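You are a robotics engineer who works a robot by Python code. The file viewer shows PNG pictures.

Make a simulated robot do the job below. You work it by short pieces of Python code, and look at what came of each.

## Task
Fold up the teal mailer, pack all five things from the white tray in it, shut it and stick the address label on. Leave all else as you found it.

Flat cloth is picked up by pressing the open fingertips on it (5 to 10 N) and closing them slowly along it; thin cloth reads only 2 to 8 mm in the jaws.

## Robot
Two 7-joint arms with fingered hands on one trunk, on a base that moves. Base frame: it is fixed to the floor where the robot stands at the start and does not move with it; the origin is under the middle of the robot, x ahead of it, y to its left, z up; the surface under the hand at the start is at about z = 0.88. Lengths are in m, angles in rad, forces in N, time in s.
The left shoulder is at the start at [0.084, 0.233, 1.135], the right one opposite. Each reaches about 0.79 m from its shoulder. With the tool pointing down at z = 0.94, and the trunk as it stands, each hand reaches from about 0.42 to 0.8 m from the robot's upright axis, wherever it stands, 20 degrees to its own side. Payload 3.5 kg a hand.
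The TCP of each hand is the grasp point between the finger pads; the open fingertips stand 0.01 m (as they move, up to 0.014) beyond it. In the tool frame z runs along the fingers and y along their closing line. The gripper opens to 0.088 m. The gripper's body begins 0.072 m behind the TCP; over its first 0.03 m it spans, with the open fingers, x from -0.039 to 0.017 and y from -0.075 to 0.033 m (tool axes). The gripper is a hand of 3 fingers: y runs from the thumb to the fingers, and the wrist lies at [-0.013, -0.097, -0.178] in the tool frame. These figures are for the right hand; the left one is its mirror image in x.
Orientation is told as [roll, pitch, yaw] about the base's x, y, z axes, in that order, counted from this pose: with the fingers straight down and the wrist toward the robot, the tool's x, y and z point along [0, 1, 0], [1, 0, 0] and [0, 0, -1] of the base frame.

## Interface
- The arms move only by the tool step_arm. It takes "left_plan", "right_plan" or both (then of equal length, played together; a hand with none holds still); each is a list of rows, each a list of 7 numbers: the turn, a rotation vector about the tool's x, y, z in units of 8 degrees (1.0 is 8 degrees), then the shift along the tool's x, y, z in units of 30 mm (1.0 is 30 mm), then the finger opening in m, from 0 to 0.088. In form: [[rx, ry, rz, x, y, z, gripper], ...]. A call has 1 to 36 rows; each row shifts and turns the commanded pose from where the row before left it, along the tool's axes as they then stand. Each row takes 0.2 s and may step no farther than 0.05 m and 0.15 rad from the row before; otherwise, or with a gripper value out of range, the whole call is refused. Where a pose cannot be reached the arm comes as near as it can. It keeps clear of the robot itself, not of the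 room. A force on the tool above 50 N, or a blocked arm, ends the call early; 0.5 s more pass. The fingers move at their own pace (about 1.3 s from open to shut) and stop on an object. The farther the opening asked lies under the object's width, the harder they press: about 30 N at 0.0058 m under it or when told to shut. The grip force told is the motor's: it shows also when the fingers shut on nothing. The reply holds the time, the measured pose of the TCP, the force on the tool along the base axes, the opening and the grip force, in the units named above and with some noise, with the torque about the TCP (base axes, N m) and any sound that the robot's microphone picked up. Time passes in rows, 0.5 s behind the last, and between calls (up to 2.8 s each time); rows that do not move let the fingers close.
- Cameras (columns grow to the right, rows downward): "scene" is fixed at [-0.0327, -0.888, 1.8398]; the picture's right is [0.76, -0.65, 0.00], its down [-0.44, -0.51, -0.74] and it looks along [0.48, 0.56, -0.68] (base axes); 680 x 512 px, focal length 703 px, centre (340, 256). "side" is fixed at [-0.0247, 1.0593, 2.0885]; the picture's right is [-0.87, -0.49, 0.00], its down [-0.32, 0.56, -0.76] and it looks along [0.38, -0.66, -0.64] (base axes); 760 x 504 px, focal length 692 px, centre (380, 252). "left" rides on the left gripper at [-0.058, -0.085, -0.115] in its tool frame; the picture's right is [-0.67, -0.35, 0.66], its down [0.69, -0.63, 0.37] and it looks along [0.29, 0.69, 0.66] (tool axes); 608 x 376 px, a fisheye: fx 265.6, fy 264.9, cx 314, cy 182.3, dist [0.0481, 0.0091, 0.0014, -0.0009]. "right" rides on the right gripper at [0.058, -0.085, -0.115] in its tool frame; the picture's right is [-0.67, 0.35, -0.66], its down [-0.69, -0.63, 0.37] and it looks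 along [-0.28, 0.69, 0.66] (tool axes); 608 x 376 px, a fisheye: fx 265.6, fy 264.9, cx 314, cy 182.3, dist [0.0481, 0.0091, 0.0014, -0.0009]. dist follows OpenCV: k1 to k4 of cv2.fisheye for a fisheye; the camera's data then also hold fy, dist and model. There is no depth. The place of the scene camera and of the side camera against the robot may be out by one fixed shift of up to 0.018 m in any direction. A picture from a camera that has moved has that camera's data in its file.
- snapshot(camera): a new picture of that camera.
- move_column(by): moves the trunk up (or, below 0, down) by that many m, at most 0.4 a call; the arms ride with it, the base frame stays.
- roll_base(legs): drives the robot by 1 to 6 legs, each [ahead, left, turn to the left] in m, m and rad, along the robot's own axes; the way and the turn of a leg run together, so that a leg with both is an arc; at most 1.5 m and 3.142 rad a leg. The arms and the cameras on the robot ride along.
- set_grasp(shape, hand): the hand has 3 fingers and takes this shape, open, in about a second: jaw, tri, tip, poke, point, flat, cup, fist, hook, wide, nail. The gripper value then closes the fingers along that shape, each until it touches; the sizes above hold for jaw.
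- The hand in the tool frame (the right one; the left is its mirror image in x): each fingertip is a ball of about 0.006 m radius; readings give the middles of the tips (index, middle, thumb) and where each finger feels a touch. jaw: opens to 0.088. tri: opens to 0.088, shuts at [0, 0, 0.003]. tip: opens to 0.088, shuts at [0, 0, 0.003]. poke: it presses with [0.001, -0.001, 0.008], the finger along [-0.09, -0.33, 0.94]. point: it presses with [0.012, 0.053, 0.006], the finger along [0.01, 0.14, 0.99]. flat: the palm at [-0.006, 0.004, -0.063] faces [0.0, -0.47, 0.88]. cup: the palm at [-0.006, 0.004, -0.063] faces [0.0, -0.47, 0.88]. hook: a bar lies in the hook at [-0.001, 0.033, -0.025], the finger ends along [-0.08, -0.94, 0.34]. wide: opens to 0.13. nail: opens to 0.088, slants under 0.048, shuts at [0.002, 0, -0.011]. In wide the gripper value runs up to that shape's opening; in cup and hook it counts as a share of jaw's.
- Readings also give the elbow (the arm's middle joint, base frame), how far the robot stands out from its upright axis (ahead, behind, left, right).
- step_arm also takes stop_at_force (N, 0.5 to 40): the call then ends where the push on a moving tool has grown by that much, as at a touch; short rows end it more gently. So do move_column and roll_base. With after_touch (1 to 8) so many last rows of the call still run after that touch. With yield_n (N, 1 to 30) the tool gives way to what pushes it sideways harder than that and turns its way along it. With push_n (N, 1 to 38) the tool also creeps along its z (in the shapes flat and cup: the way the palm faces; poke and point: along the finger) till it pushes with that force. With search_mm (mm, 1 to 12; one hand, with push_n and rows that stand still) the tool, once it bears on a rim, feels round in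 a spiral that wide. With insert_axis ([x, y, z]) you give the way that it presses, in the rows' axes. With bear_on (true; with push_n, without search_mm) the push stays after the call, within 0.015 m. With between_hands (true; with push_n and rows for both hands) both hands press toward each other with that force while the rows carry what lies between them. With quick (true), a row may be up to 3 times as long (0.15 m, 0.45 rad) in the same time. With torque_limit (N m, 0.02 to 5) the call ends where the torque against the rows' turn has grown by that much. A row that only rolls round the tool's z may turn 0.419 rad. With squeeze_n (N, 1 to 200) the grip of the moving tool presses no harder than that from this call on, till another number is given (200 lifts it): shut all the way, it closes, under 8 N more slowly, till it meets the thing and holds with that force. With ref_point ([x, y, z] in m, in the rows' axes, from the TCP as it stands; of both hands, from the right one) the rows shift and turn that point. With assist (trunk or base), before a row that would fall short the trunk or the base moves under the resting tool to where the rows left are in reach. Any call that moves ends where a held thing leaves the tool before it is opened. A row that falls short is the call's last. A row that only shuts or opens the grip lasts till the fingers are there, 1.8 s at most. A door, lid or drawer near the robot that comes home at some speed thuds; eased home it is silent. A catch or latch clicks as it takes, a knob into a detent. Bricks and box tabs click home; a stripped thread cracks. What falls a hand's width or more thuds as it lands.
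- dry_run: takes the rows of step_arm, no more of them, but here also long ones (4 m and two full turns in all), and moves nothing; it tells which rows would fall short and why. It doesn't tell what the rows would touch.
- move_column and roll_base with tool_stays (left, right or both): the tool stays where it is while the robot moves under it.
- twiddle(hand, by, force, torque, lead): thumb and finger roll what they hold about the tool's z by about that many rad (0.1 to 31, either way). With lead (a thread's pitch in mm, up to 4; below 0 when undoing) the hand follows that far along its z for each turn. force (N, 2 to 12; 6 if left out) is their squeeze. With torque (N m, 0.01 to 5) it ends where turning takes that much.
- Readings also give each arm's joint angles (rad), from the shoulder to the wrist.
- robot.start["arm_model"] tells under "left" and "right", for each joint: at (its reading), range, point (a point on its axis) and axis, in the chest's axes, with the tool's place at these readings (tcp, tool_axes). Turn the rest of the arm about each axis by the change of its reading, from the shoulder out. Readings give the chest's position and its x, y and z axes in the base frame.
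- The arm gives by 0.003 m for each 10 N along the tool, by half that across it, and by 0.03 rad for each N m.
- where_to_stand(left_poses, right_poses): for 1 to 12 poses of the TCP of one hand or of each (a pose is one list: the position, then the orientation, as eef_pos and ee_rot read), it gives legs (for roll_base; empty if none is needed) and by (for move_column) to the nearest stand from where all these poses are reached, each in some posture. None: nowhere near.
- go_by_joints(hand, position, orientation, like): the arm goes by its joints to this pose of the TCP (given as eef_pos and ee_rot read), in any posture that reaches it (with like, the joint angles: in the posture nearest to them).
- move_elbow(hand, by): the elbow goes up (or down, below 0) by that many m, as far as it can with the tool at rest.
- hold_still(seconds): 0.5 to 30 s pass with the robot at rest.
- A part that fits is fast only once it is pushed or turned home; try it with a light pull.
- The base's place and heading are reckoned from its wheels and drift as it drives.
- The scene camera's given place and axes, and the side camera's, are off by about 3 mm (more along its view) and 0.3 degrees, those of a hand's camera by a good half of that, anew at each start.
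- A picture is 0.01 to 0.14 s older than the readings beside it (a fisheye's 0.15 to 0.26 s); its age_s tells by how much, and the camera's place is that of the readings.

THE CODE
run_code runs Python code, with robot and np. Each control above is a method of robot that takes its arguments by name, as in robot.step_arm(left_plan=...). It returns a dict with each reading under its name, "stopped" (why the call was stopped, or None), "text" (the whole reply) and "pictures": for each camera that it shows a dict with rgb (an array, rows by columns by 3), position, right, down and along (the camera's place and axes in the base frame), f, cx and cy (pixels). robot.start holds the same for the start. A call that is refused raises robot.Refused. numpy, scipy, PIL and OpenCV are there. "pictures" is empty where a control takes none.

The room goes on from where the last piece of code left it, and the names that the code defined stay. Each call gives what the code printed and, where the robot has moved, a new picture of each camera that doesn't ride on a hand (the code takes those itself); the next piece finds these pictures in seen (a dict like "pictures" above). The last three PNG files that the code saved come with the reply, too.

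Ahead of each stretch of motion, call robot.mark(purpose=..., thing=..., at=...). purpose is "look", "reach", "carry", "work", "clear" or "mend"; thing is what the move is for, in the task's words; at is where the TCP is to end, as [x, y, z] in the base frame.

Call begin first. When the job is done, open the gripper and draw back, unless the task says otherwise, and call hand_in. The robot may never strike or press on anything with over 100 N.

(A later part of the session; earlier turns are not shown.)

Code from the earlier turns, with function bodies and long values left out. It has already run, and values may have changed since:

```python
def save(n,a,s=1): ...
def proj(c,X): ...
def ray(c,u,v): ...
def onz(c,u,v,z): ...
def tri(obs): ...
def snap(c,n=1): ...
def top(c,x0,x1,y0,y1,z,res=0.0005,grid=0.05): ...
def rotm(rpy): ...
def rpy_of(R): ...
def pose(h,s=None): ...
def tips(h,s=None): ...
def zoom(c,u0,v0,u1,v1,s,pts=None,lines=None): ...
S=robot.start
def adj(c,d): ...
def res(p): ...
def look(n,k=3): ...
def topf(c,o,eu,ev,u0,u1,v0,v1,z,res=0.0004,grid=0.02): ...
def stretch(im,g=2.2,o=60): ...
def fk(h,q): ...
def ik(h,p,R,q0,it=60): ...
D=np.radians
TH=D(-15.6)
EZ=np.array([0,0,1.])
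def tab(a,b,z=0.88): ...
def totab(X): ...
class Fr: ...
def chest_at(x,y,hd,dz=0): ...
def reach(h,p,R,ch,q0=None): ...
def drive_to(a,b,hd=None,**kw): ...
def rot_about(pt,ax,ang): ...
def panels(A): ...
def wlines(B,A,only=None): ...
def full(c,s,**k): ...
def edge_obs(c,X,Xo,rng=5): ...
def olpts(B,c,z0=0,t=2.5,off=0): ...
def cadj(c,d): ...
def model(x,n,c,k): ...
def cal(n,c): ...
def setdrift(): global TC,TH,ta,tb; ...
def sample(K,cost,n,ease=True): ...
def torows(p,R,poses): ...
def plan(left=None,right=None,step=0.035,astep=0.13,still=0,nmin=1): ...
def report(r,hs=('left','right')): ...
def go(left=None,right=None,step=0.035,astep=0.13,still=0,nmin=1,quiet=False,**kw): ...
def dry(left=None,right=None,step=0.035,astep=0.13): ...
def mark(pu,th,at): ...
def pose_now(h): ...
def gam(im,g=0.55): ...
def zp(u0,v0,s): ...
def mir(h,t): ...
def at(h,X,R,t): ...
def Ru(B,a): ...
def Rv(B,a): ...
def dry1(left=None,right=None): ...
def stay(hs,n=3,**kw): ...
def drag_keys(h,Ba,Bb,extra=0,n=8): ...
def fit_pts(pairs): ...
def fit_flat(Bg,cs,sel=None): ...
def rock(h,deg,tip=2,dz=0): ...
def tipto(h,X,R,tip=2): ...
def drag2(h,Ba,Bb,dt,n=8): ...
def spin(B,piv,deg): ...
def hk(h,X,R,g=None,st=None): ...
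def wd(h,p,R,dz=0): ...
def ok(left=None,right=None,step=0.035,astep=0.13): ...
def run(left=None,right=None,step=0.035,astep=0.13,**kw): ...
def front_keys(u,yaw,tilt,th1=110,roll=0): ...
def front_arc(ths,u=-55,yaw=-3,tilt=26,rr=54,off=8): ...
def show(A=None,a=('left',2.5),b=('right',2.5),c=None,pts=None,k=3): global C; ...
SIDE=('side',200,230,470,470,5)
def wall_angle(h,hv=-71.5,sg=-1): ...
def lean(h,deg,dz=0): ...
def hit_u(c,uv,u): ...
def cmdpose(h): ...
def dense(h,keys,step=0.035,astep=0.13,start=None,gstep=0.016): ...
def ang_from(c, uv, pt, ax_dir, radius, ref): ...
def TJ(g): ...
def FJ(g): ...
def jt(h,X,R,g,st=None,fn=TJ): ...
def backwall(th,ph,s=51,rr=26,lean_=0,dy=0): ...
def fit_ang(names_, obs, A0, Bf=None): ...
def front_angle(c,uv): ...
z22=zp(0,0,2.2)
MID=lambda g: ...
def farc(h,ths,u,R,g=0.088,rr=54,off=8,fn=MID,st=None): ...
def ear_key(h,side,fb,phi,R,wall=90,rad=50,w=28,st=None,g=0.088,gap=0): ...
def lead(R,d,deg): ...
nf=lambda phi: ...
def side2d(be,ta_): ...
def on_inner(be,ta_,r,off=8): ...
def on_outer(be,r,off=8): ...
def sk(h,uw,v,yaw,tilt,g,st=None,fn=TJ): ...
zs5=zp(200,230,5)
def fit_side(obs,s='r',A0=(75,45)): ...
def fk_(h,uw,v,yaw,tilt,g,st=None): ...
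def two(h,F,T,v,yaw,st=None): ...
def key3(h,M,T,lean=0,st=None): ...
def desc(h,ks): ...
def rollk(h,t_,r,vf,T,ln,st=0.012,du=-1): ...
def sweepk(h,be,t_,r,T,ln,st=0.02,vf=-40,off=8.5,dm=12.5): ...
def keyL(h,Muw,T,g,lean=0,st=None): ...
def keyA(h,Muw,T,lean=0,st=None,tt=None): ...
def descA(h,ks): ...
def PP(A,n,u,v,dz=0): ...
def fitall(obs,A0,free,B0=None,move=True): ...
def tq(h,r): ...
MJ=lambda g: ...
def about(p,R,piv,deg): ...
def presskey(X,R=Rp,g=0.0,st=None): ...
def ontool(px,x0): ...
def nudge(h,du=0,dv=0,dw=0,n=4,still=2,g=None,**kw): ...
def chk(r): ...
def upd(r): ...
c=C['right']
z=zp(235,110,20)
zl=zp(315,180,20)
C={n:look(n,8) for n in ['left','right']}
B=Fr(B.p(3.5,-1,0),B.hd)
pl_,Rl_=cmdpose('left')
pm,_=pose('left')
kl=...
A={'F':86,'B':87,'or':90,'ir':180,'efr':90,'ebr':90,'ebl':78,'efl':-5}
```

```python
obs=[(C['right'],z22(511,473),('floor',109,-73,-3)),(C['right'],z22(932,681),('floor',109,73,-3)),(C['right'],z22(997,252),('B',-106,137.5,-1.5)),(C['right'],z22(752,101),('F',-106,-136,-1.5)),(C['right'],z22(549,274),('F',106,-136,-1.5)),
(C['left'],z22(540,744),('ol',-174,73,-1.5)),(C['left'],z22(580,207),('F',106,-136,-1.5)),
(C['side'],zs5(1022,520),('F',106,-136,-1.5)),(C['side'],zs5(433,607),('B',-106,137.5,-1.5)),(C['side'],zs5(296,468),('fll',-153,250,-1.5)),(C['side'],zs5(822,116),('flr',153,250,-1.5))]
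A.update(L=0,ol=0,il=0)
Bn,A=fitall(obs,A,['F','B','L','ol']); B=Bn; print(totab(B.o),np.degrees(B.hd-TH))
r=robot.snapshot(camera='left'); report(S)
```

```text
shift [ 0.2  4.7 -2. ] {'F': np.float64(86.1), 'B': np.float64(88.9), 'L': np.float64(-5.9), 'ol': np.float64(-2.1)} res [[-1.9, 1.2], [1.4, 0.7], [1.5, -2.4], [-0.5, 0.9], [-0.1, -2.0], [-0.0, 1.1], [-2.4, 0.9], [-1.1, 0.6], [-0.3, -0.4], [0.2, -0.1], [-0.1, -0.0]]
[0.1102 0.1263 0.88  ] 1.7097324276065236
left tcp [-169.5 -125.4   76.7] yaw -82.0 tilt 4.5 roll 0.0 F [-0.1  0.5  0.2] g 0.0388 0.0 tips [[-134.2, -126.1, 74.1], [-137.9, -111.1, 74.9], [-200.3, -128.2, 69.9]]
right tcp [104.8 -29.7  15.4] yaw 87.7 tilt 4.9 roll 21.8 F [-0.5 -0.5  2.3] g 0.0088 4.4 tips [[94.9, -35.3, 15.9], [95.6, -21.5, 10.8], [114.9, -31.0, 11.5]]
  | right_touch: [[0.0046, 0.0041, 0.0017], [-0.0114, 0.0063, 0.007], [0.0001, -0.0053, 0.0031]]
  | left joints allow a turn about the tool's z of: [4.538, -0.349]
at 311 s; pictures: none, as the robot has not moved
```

```python
pr,Rr_=pose('right')
kr=[(pr+0.004*EZ,Rr_,0.026,0.004),(B.p(104,-20,50),B.R(86,3,14),0.03,0.02),(B.p(102,-14,92),B.R(82,0,5),0.036,0.025),(B.p(62,-8,96),B.R(68),0.055),(B.p(32,-2,62),B.R(57),0.06),(B.p(28,0,15),B.R(55),0.06,0.025)]
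kl=[jt('left',B.p(-152,-113,28),B.R(-85),0.088,fn=MID)]
mark('reach','teal mailer: hold its floor down',kr[-1][0])
r=run(left=kl,right=kr,squeeze_n=200)
mark('work','teal mailer: hold its floor down',B.p(28,0,11))
r=stay(['right'],6,push_n=15,bear_on=True); report(r,['left'])
show(A,a=('left',2.2),b=('right',2.2),c=SIDE)
```

```text
left tcp [-199.  -125.3   30.2] yaw -85.1 tilt 0.1 roll 0.2 F [-0.   0.8  0.5] g 0.0807 0.1 tips [[-149.9, -126.4, 27.9], [-150.6, -111.8, 26.7], [-248.3, -129.5, 29.3]]
right tcp [27.9 -2.  14. ] yaw 55.3 tilt -0.3 roll 0.1 F [0.1 0.2 0.6] g 0.0605 0.0 tips [[-4.1, 14.5, 11.0], [3.5, 25.8, 10.6], [57.8, -22.2, 11.6]]
  | left joints allow a turn about the tool's z of: [4.189, -2.094]
  | right joints allow a turn about the tool's z of: [0.524, -1.396]
right tcp [28.5 -0.2 13.2] yaw 55.1 tilt 0.4 roll -0.0 F [ 0.2  1.4 15.8] g 0.0599 0.0 tips [[-3.5, 16.5, 10.7], [4.6, 27.3, 10.9], [59.0, -21.5, 11.1]]
  | left_mean force: [0.14, -0.03, 0.01]
  | right_mean force: [0.55, -0.76, 13.31]
  | right_still pressing with: 15
  | right_touch: [-, [-0.0073, 0.0357, 0.0097], [0.0031, -0.042, 0.0095]]
  | right joints allow a turn about the tool's z of: [0.698, -1.396]
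left tcp [-199.5 -126.2   30.7] yaw -85.1 tilt 0.1 roll 0.3 F [ 0.1 -0.7 -0.6] g 0.0807 0.0 tips [[-150.3, -127.3, 28.4], [-151.1, -112.7, 27.2], [-248.7, -130.5, 29.8]]
  | left_mean force: [0.14, -0.03, 0.01]
  | right_mean force: [0.55, -0.76, 13.31]
  | right_still pressing with: 15
  | right_touch: [-, [-0.0073, 0.0357, 0.0097], [0.0031, -0.042, 0.0095]]
  | right joints allow a turn about the tool's z of: [0.698, -1.396]
at 318 s; pictures: scene, side, a.png, b.png, c.png
```

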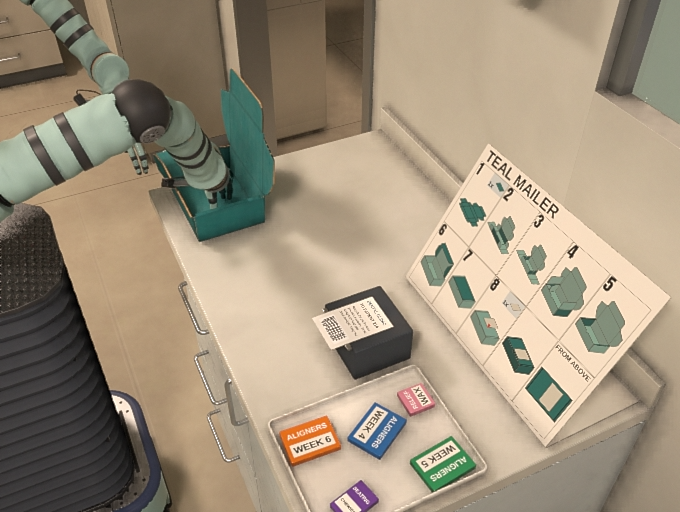

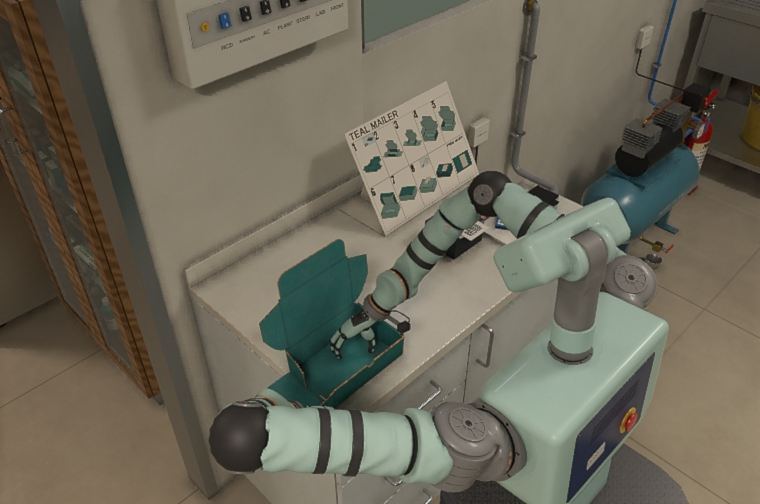

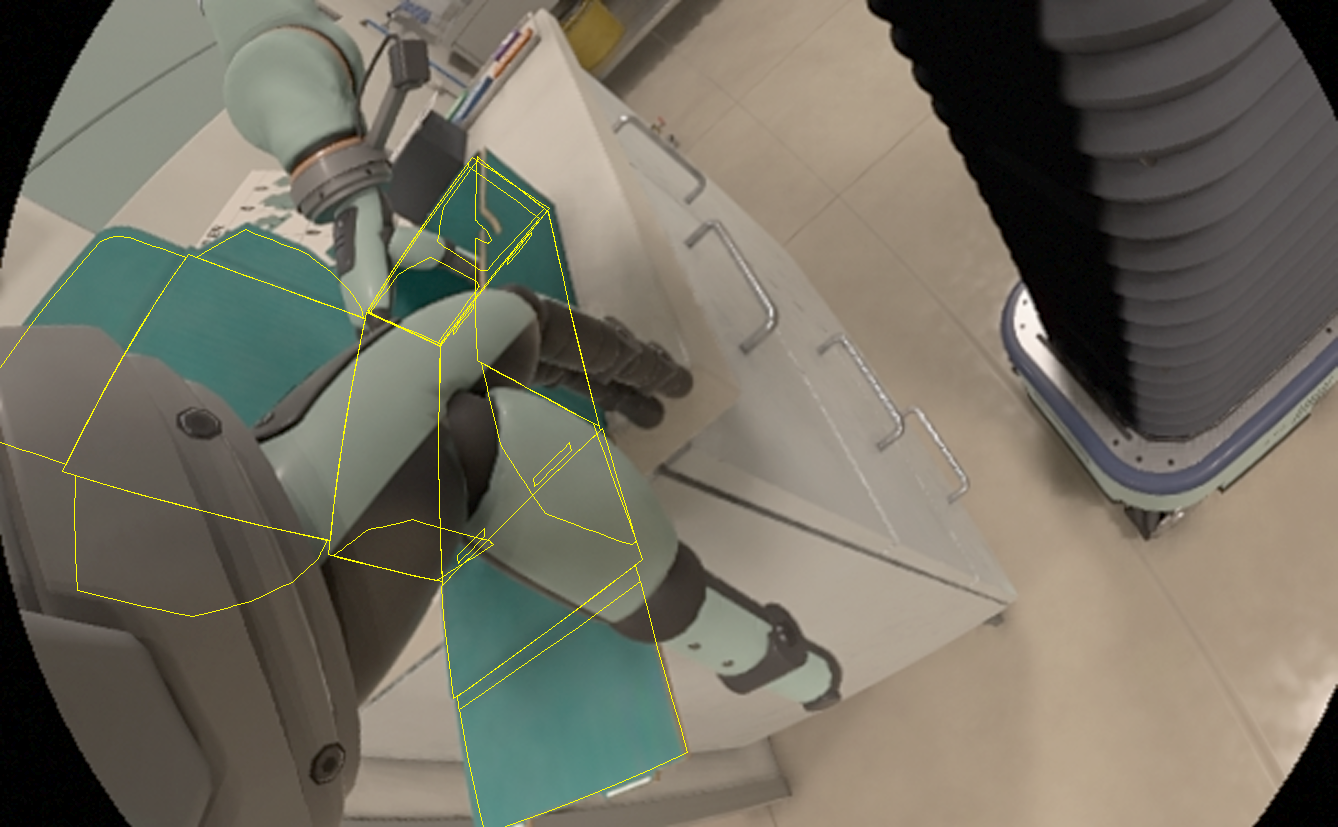

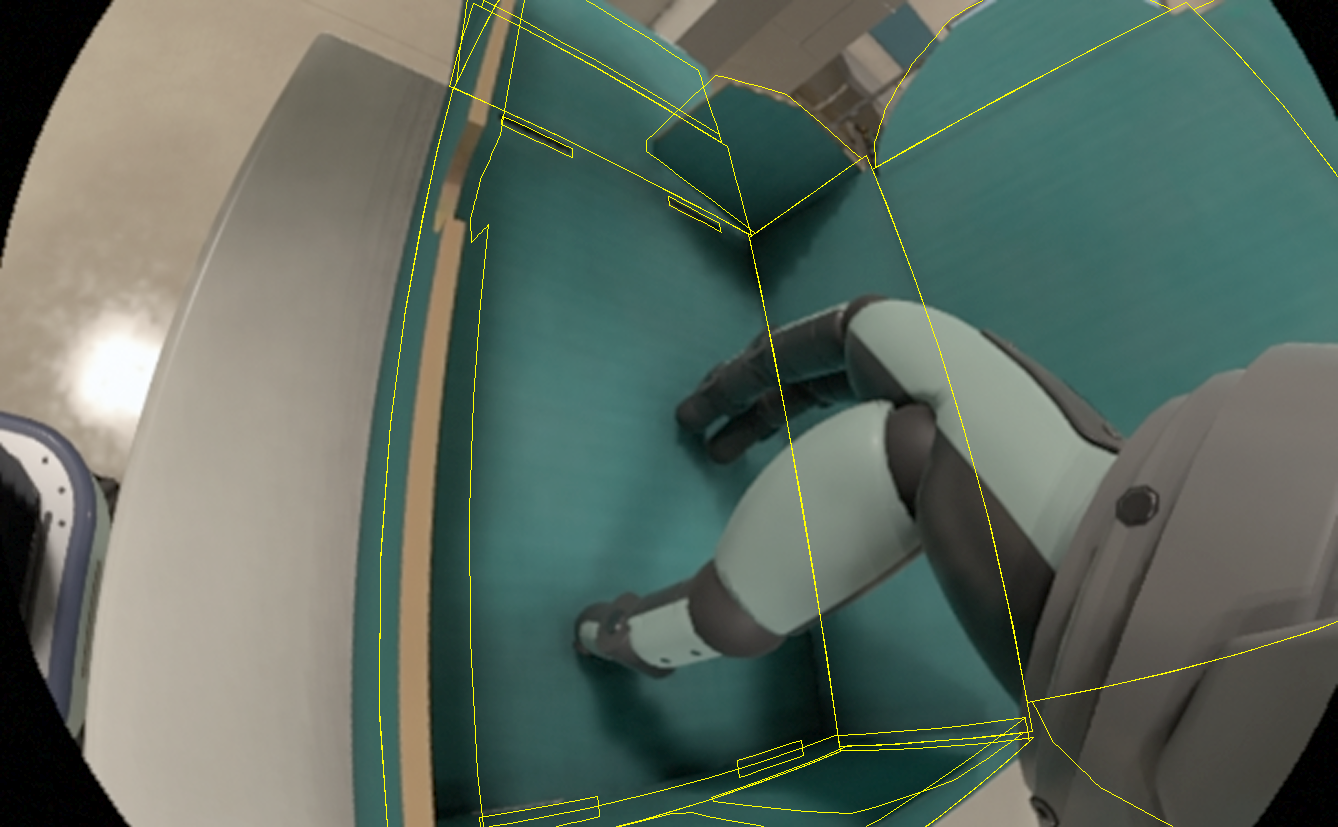

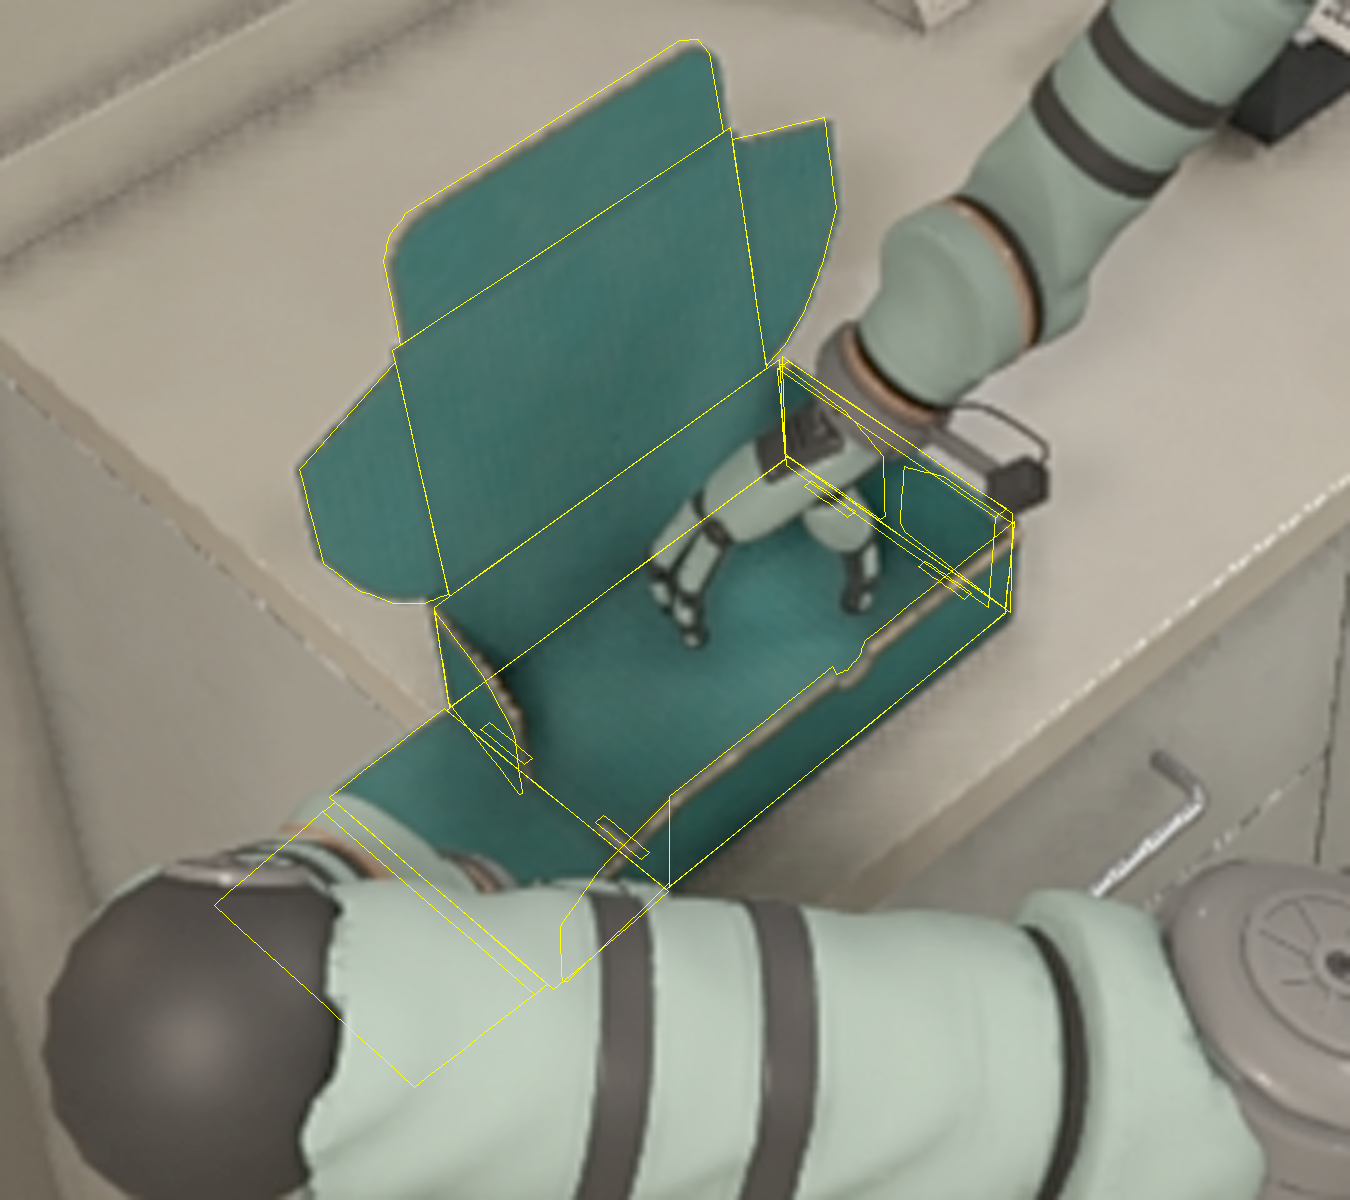

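```python
nfl=lambda phi:np.sin(D(phi))*B.u+np.cos(D(phi))*B.v
ks=[ear_key('left',-1,'f',phi,lead(B.R(-yaw),nfl(135),ld),wall=wl,rad=rad,w=w,st=st) for phi,yaw,ld,wl,rad,w,st in
    [(0,84,0,83,46,27,0.02),(25,81,0,87,45,26,0.022),(50,76,0,87,44,25,0.022),(75,70,2,84,44,24,0.022),(100,64,5,83,47,23,0.02),(118,60,7,82,50,23,0.016),(131,57,8,82,53,23,0.012),(139,57,8,82,54,23,0.008)]]
for k in ks: print(B.inv(k[0]+k[1]@mir('left',MID(0))).round(0),B.inv(k[0]+k[1]@TJ(0.088)).round(0))
mark('work','teal mailer: fold the left front ear in',ks[-1][0])
r=run(left=ks,still=1); report(r,['right'])
A.update(F=82,efl=138)
show(A,a=('left',2.2),b=('right',2.2),c=SIDE)
```

```text
[-152.  -92.   27.] [-251. -111.   26.]
[-156.  -65.   26.] [-254.  -90.   25.]
[-149.  -44.   25.] [-244.  -77.   24.]
[-132.  -28.   24.] [-224.  -71.   22.]
[-116.  -18.   22.] [-202.  -70.   20.]
[-99. -16.  22.] [-182.  -74.   19.]
[-86. -18.  22.] [-165.  -80.   20.]
[-78. -21.  22.] [-157.  -84.   20.]
left tcp [-115.1  -57.5   23.9] yaw -57.0 tilt 1.5 roll -7.8 F [ 0.3  0.2 -0.1] g 0.0845 0.1 tips [[-72.0, -35.6, 24.0], [-78.3, -23.2, 20.4], [-156.5, -84.5, 21.7]]
  | left_touch: [[-0.0098, 0.0496, 0.0031], -, -]
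  | right_still pressing with: 15
  | right_touch: [[0.0081, 0.0329, 0.0099], [-0.007, 0.0346, 0.0098], [0.0033, -0.0346, 0.009]]
  | left joints allow a turn about the tool's z of: [6.283, -2.793]
right tcp [27.  -0.7 13.2] yaw 55.2 tilt 0.1 roll 0.1 F [ 0.1  0.3 13.1] g 0.0512 0.2 tips [[-1.8, 13.1, 9.9], [3.1, 26.7, 10.8], [52.1, -18.7, 11.0]]
  | left_touch: [[-0.0098, 0.0496, 0.0031], -, -]
  | right_still pressing with: 15
  | right_touch: [[0.0081, 0.0329, 0.0099], [-0.007, 0.0346, 0.0098], [0.0033, -0.0346, 0.009]]
  | left joints allow a turn about the tool's z of: [6.283, -2.793]
at 321 s; pictures: scene, side, a.png, b.png, c.png
```

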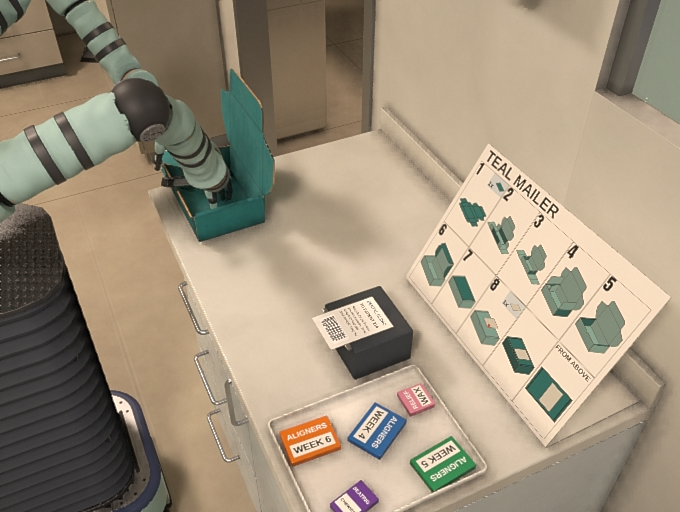

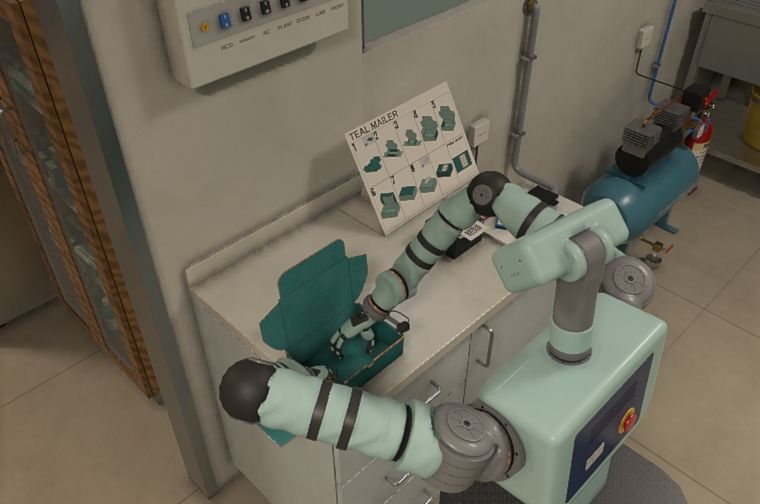

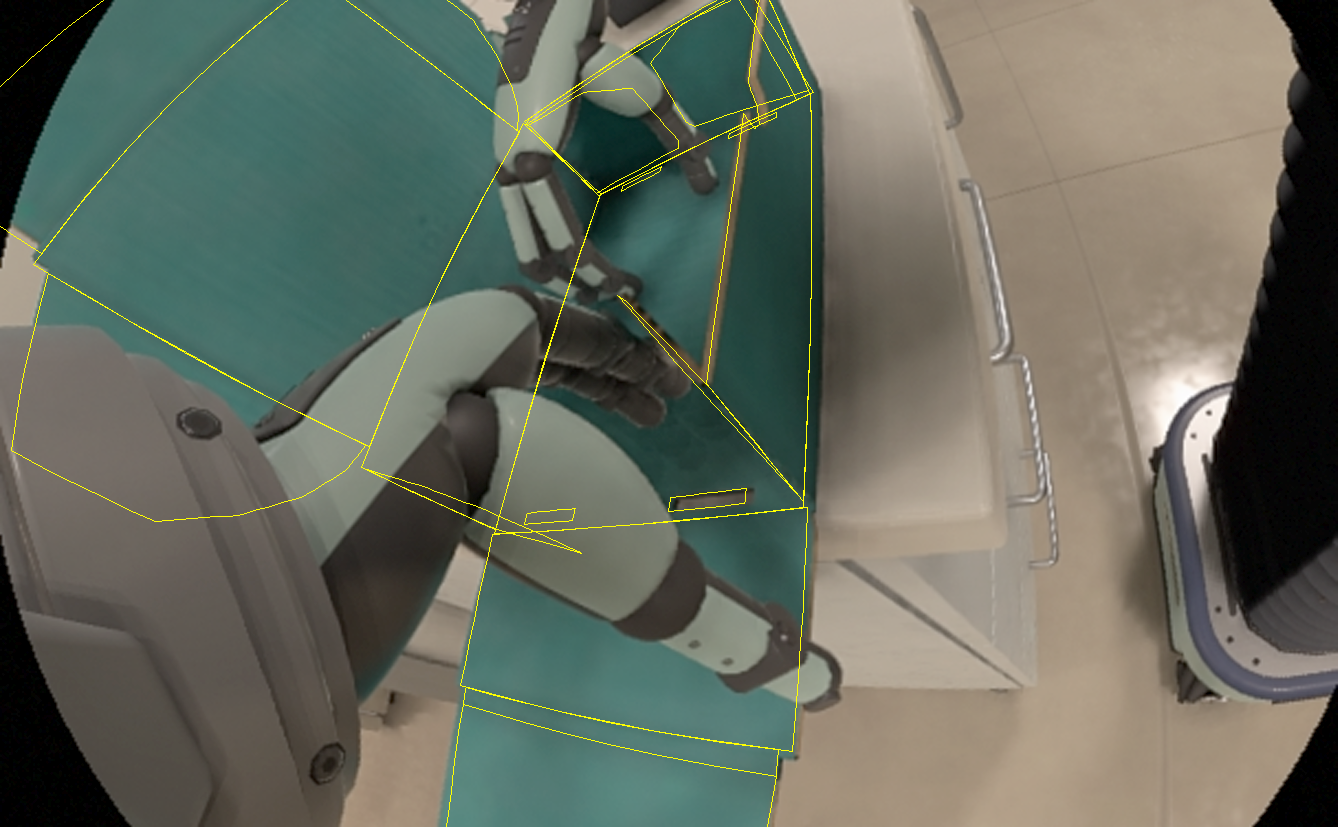

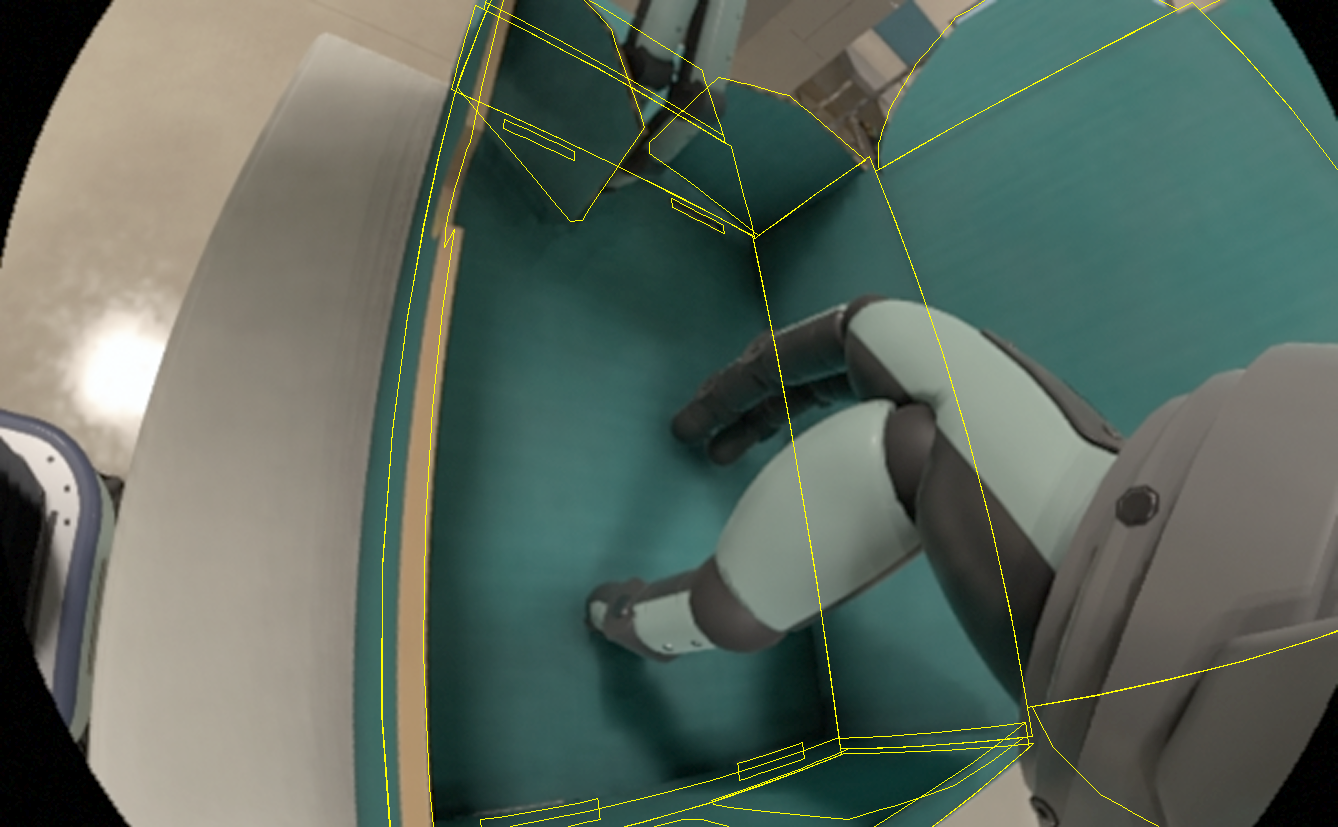

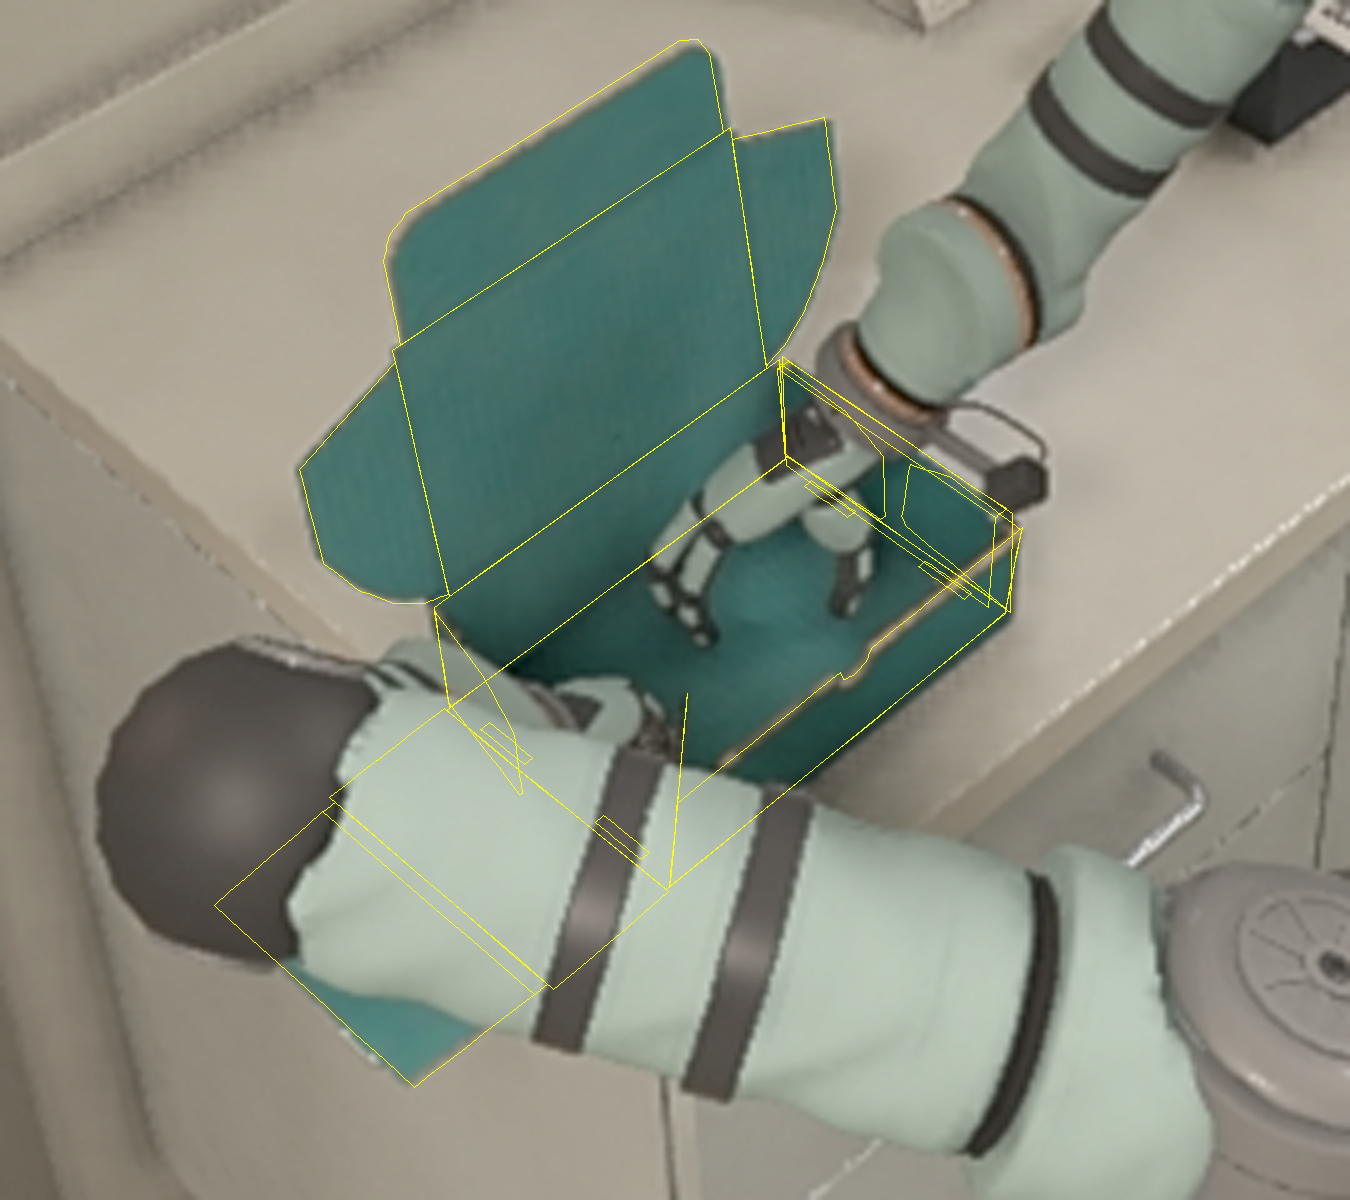

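```python
B=Fr(B.p(0,-1.5,0),B.hd)
R8=lead(B.R(-57),nfl(135),8)
k0=[jt('left',B.p(-98,-21,24),R8,0.085,0.022,fn=MID),jt('left',B.p(-135,-28,30),B.R(-66,5),0.08,0.03,fn=MID),sk('left',(250,30),-55,76,20,0.066),sk('left',(274,18),-25,82,34,0.055),sk('left',(266,-14),-12,84,40,0.05,0.025),sk('left',(231,-15),-10,84,40,0.05,0.018)]
desc('left',k0)
mark('reach','teal mailer: left side wall',k0[-1][0])
r=run(left=k0); report(r,['right'])
A.update(F=82,efl=76,ol=-2)
show(A,a=('left',2.2),b=('right',2.2),c=SIDE)
```

```text
[-100.  -22.   23.] [-176.  -83.   22.] g 0.085 yaw -57 tilt 2 roll -8 wd 0.390
[-139.  -30.   29.] [-219.  -75.   21.] g 0.080 yaw -66 tilt 5 roll 0 wd 0.388
[-181.  -29.   57.] [-250.  -55.   30.] g 0.066 yaw -76 tilt 20 roll 0 wd 0.436
[-220.   -8.   55.] [-274.  -25.   18.] g 0.055 yaw -82 tilt 34 roll 0 wd 0.511
[-220.    2.   26.] [-266.  -12.  -14.] g 0.050 yaw -84 tilt 40 roll 0 wd 0.548
[-185.    4.   25.] [-231.  -10.  -15.] g 0.050 yaw -84 tilt 40 roll 0 wd 0.536
left tcp [-209.9   -7.2    8. ] yaw -83.4 tilt 40.0 roll -0.5 F [-1.  -0.5 -0.2] g 0.05 0.1 tips [[-184.7, -9.6, 26.0], [-186.4, 4.8, 25.5], [-232.3, -9.6, -14.7]]
  | left_touch: [-, -, [-0.0011, -0.029, -0.0212]]
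  | right_still pressing with: 15
  | right_touch: [[0.0081, 0.034, 0.0105], [-0.0065, 0.0348, 0.0099], [0.0036, -0.0355, 0.0088]]
  | left joints allow a turn about the tool's z of: [6.283, -3.84]
right tcp [26.9  0.7 13.2] yaw 55.2 tilt 0.1 roll 0.1 F [ 1.1  0.5 14.2] g 0.0516 0.6 tips [[-1.8, 14.6, 9.9], [3.0, 28.2, 10.8], [52.0, -17.2, 11.0]]
  | left_touch: [-, -, [-0.0011, -0.029, -0.0212]]
  | right_still pressing with: 15
  | right_touch: [[0.0081, 0.034, 0.0105], [-0.0065, 0.0348, 0.0099], [0.0036, -0.0355, 0.0088]]
  | left joints allow a turn about the tool's z of: [6.283, -3.84]
at 324 s; pictures: scene, side, a.png, b.png, c.png
```

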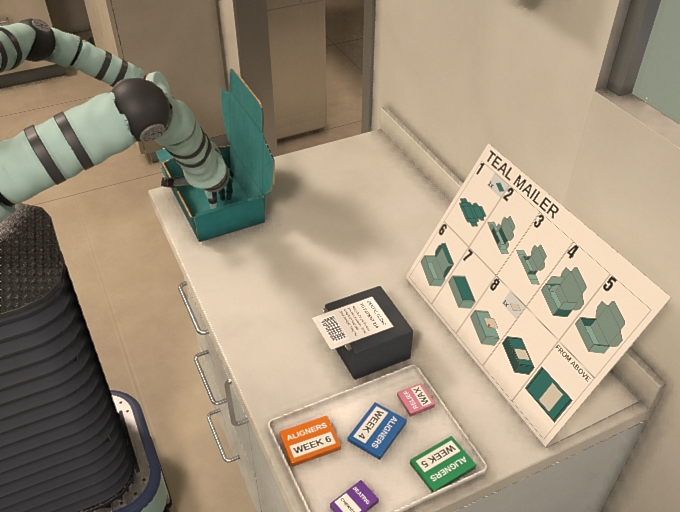

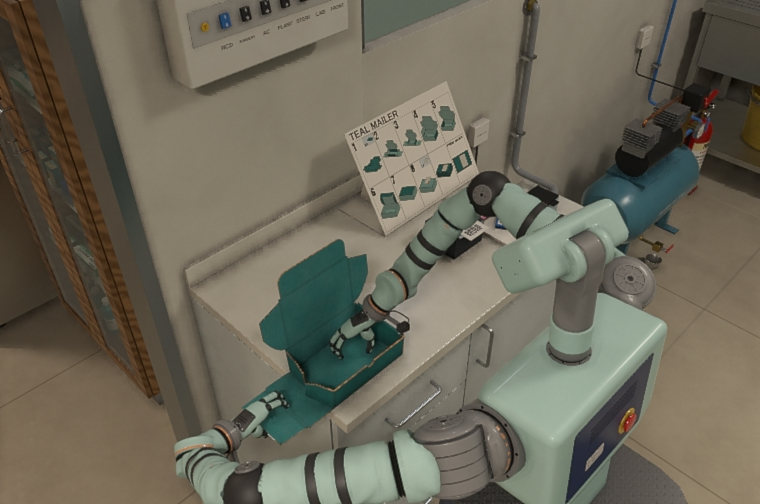

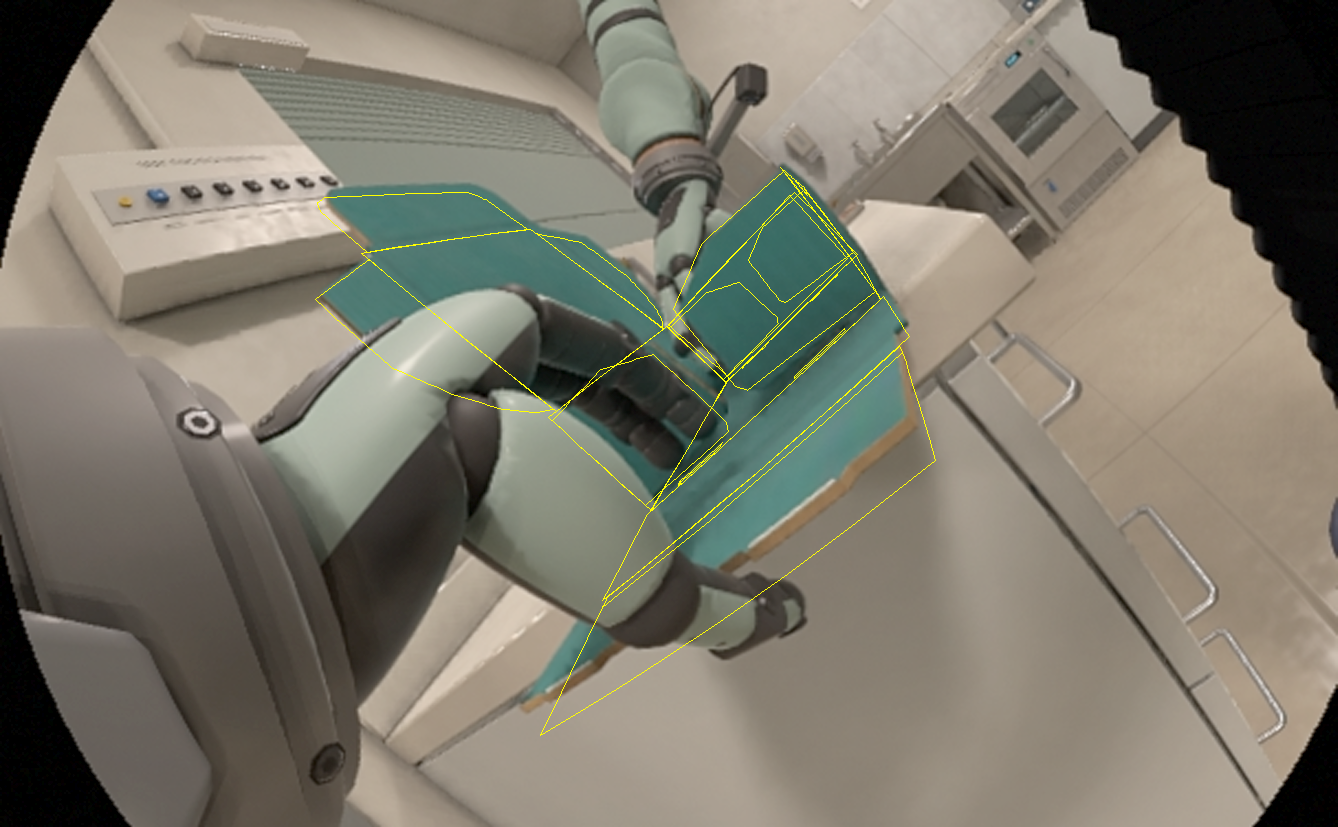

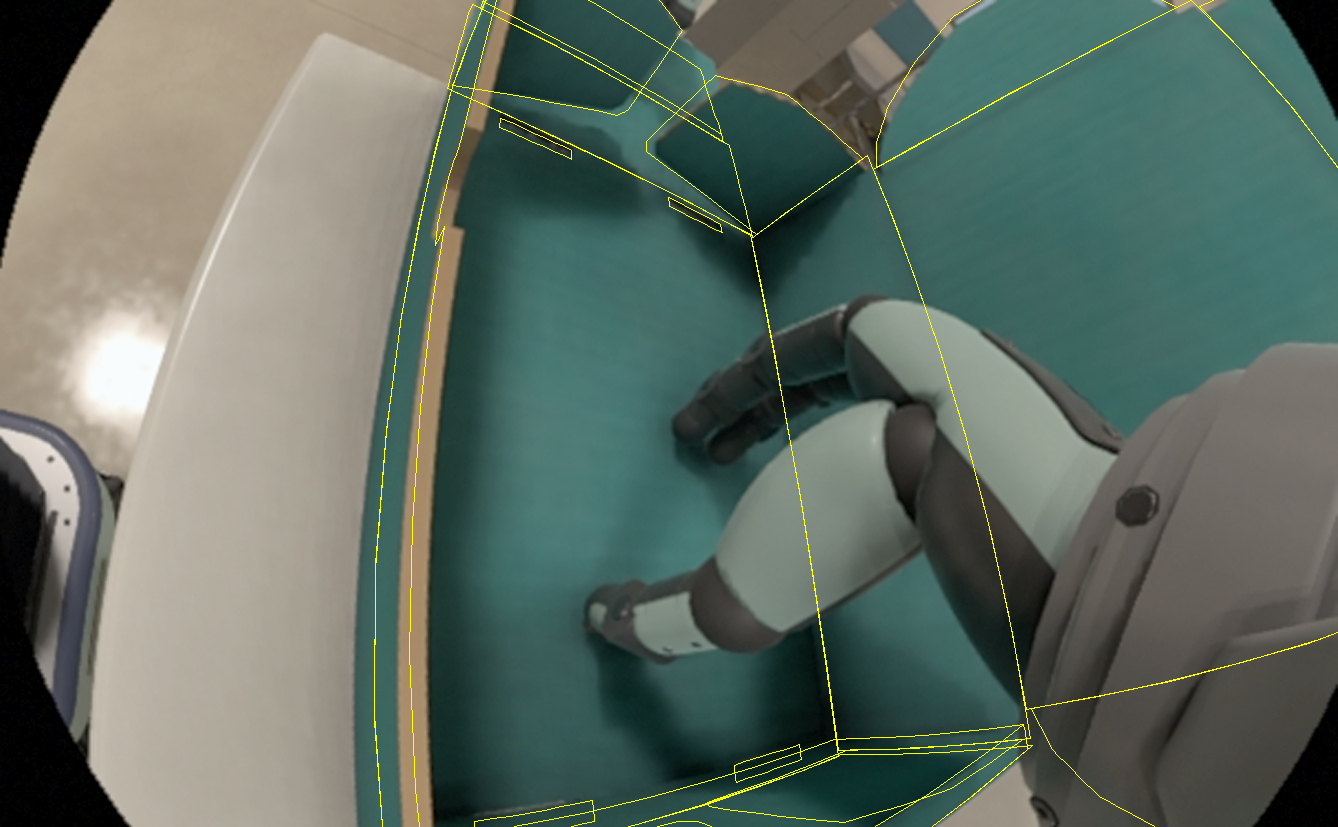

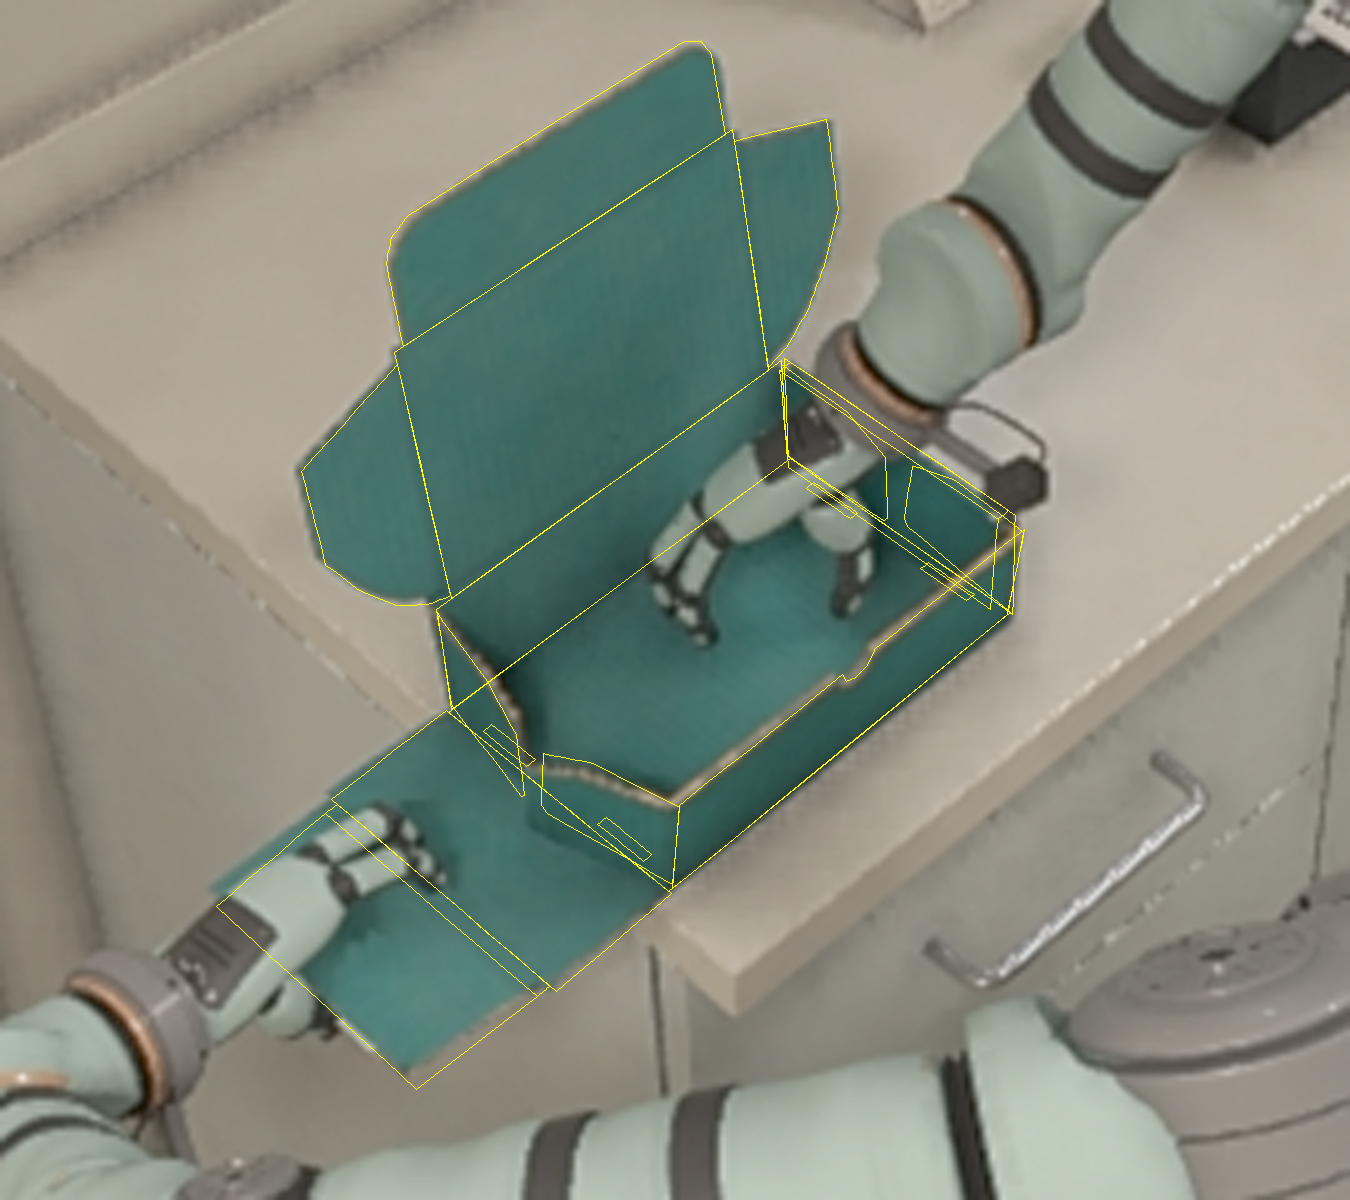

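```python
k1=[sk('left',on_inner(*bt,48),v,85,tl,g,0.018) for bt,v,tl,g in [((5,4),-9,40,0.05),((14,12),-8,40,0.05),((24,20),-6,40,0.05),((35,30),-4,40,0.05),((46,40),-2,41,0.053),((54,50),0,43,0.056),((61,60),2,45,0.06)]]
desc('left',k1)
mark('work','teal mailer: left side wall up',k1[-1][0])
r=run(left=k1,still=1); report(r,['right'])
A.update(ol=72,il=25,efl=84,ebl=86)
show(A,a=('left',2.2),b=('right',2.2),c=SIDE)
```

```text
[-183.    4.   48.] [-229.   -9.    8.] g 0.050 yaw -85 tilt 40 roll 0 wd 0.528
[-179.    5.   74.] [-225.   -8.   34.] g 0.050 yaw -85 tilt 40 roll 0 wd 0.516
[-168.    7.  100.] [-214.   -6.   60.] g 0.050 yaw -85 tilt 40 roll 0 wd 0.504
[-148.    9.  125.] [-194.   -4.   85.] g 0.050 yaw -85 tilt 40 roll 0 wd 0.491
[-120.   11.  145.] [-168.   -2.  103.] g 0.053 yaw -85 tilt 41 roll 0 wd 0.480
[-96.  13. 157.] [-144.   -0.  110.] g 0.056 yaw -85 tilt 43 roll 0 wd 0.475
[-72.  15. 162.] [-122.    2.  111.] g 0.060 yaw -85 tilt 45 roll 0 wd 0.474
left tcp [-99.7   1.8 139. ] yaw -85.4 tilt 45.2 roll -0.1 F [0.2 0.1 0.5] g 0.0586 0.0 tips [[-72.9, -0.6, 161.9], [-72.8, 12.9, 162.0], [-122.6, -0.5, 111.1]]
  | right_still pressing with: 15
  | right_touch: [[0.0078, 0.0343, 0.0097], [-0.007, 0.0356, 0.0097], [0.0038, -0.0366, 0.009]]
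  | left joints allow a turn about the tool's z of: [6.283, -3.491]
right tcp [27.   0.7 13.2] yaw 55.2 tilt 0.1 roll 0.1 F [ 1.  -0.5 13.7] g 0.0527 0.6 tips [[-2.4, 14.5, 10.5], [3.1, 28.1, 10.8], [53.0, -17.3, 11.4]]
  | right_still pressing with: 15
  | right_touch: [[0.0078, 0.0343, 0.0097], [-0.007, 0.0356, 0.0097], [0.0038, -0.0366, 0.009]]
  | left joints allow a turn about the tool's z of: [6.283, -3.491]
at 327 s; pictures: scene, side, a.png, b.png, c.png
```

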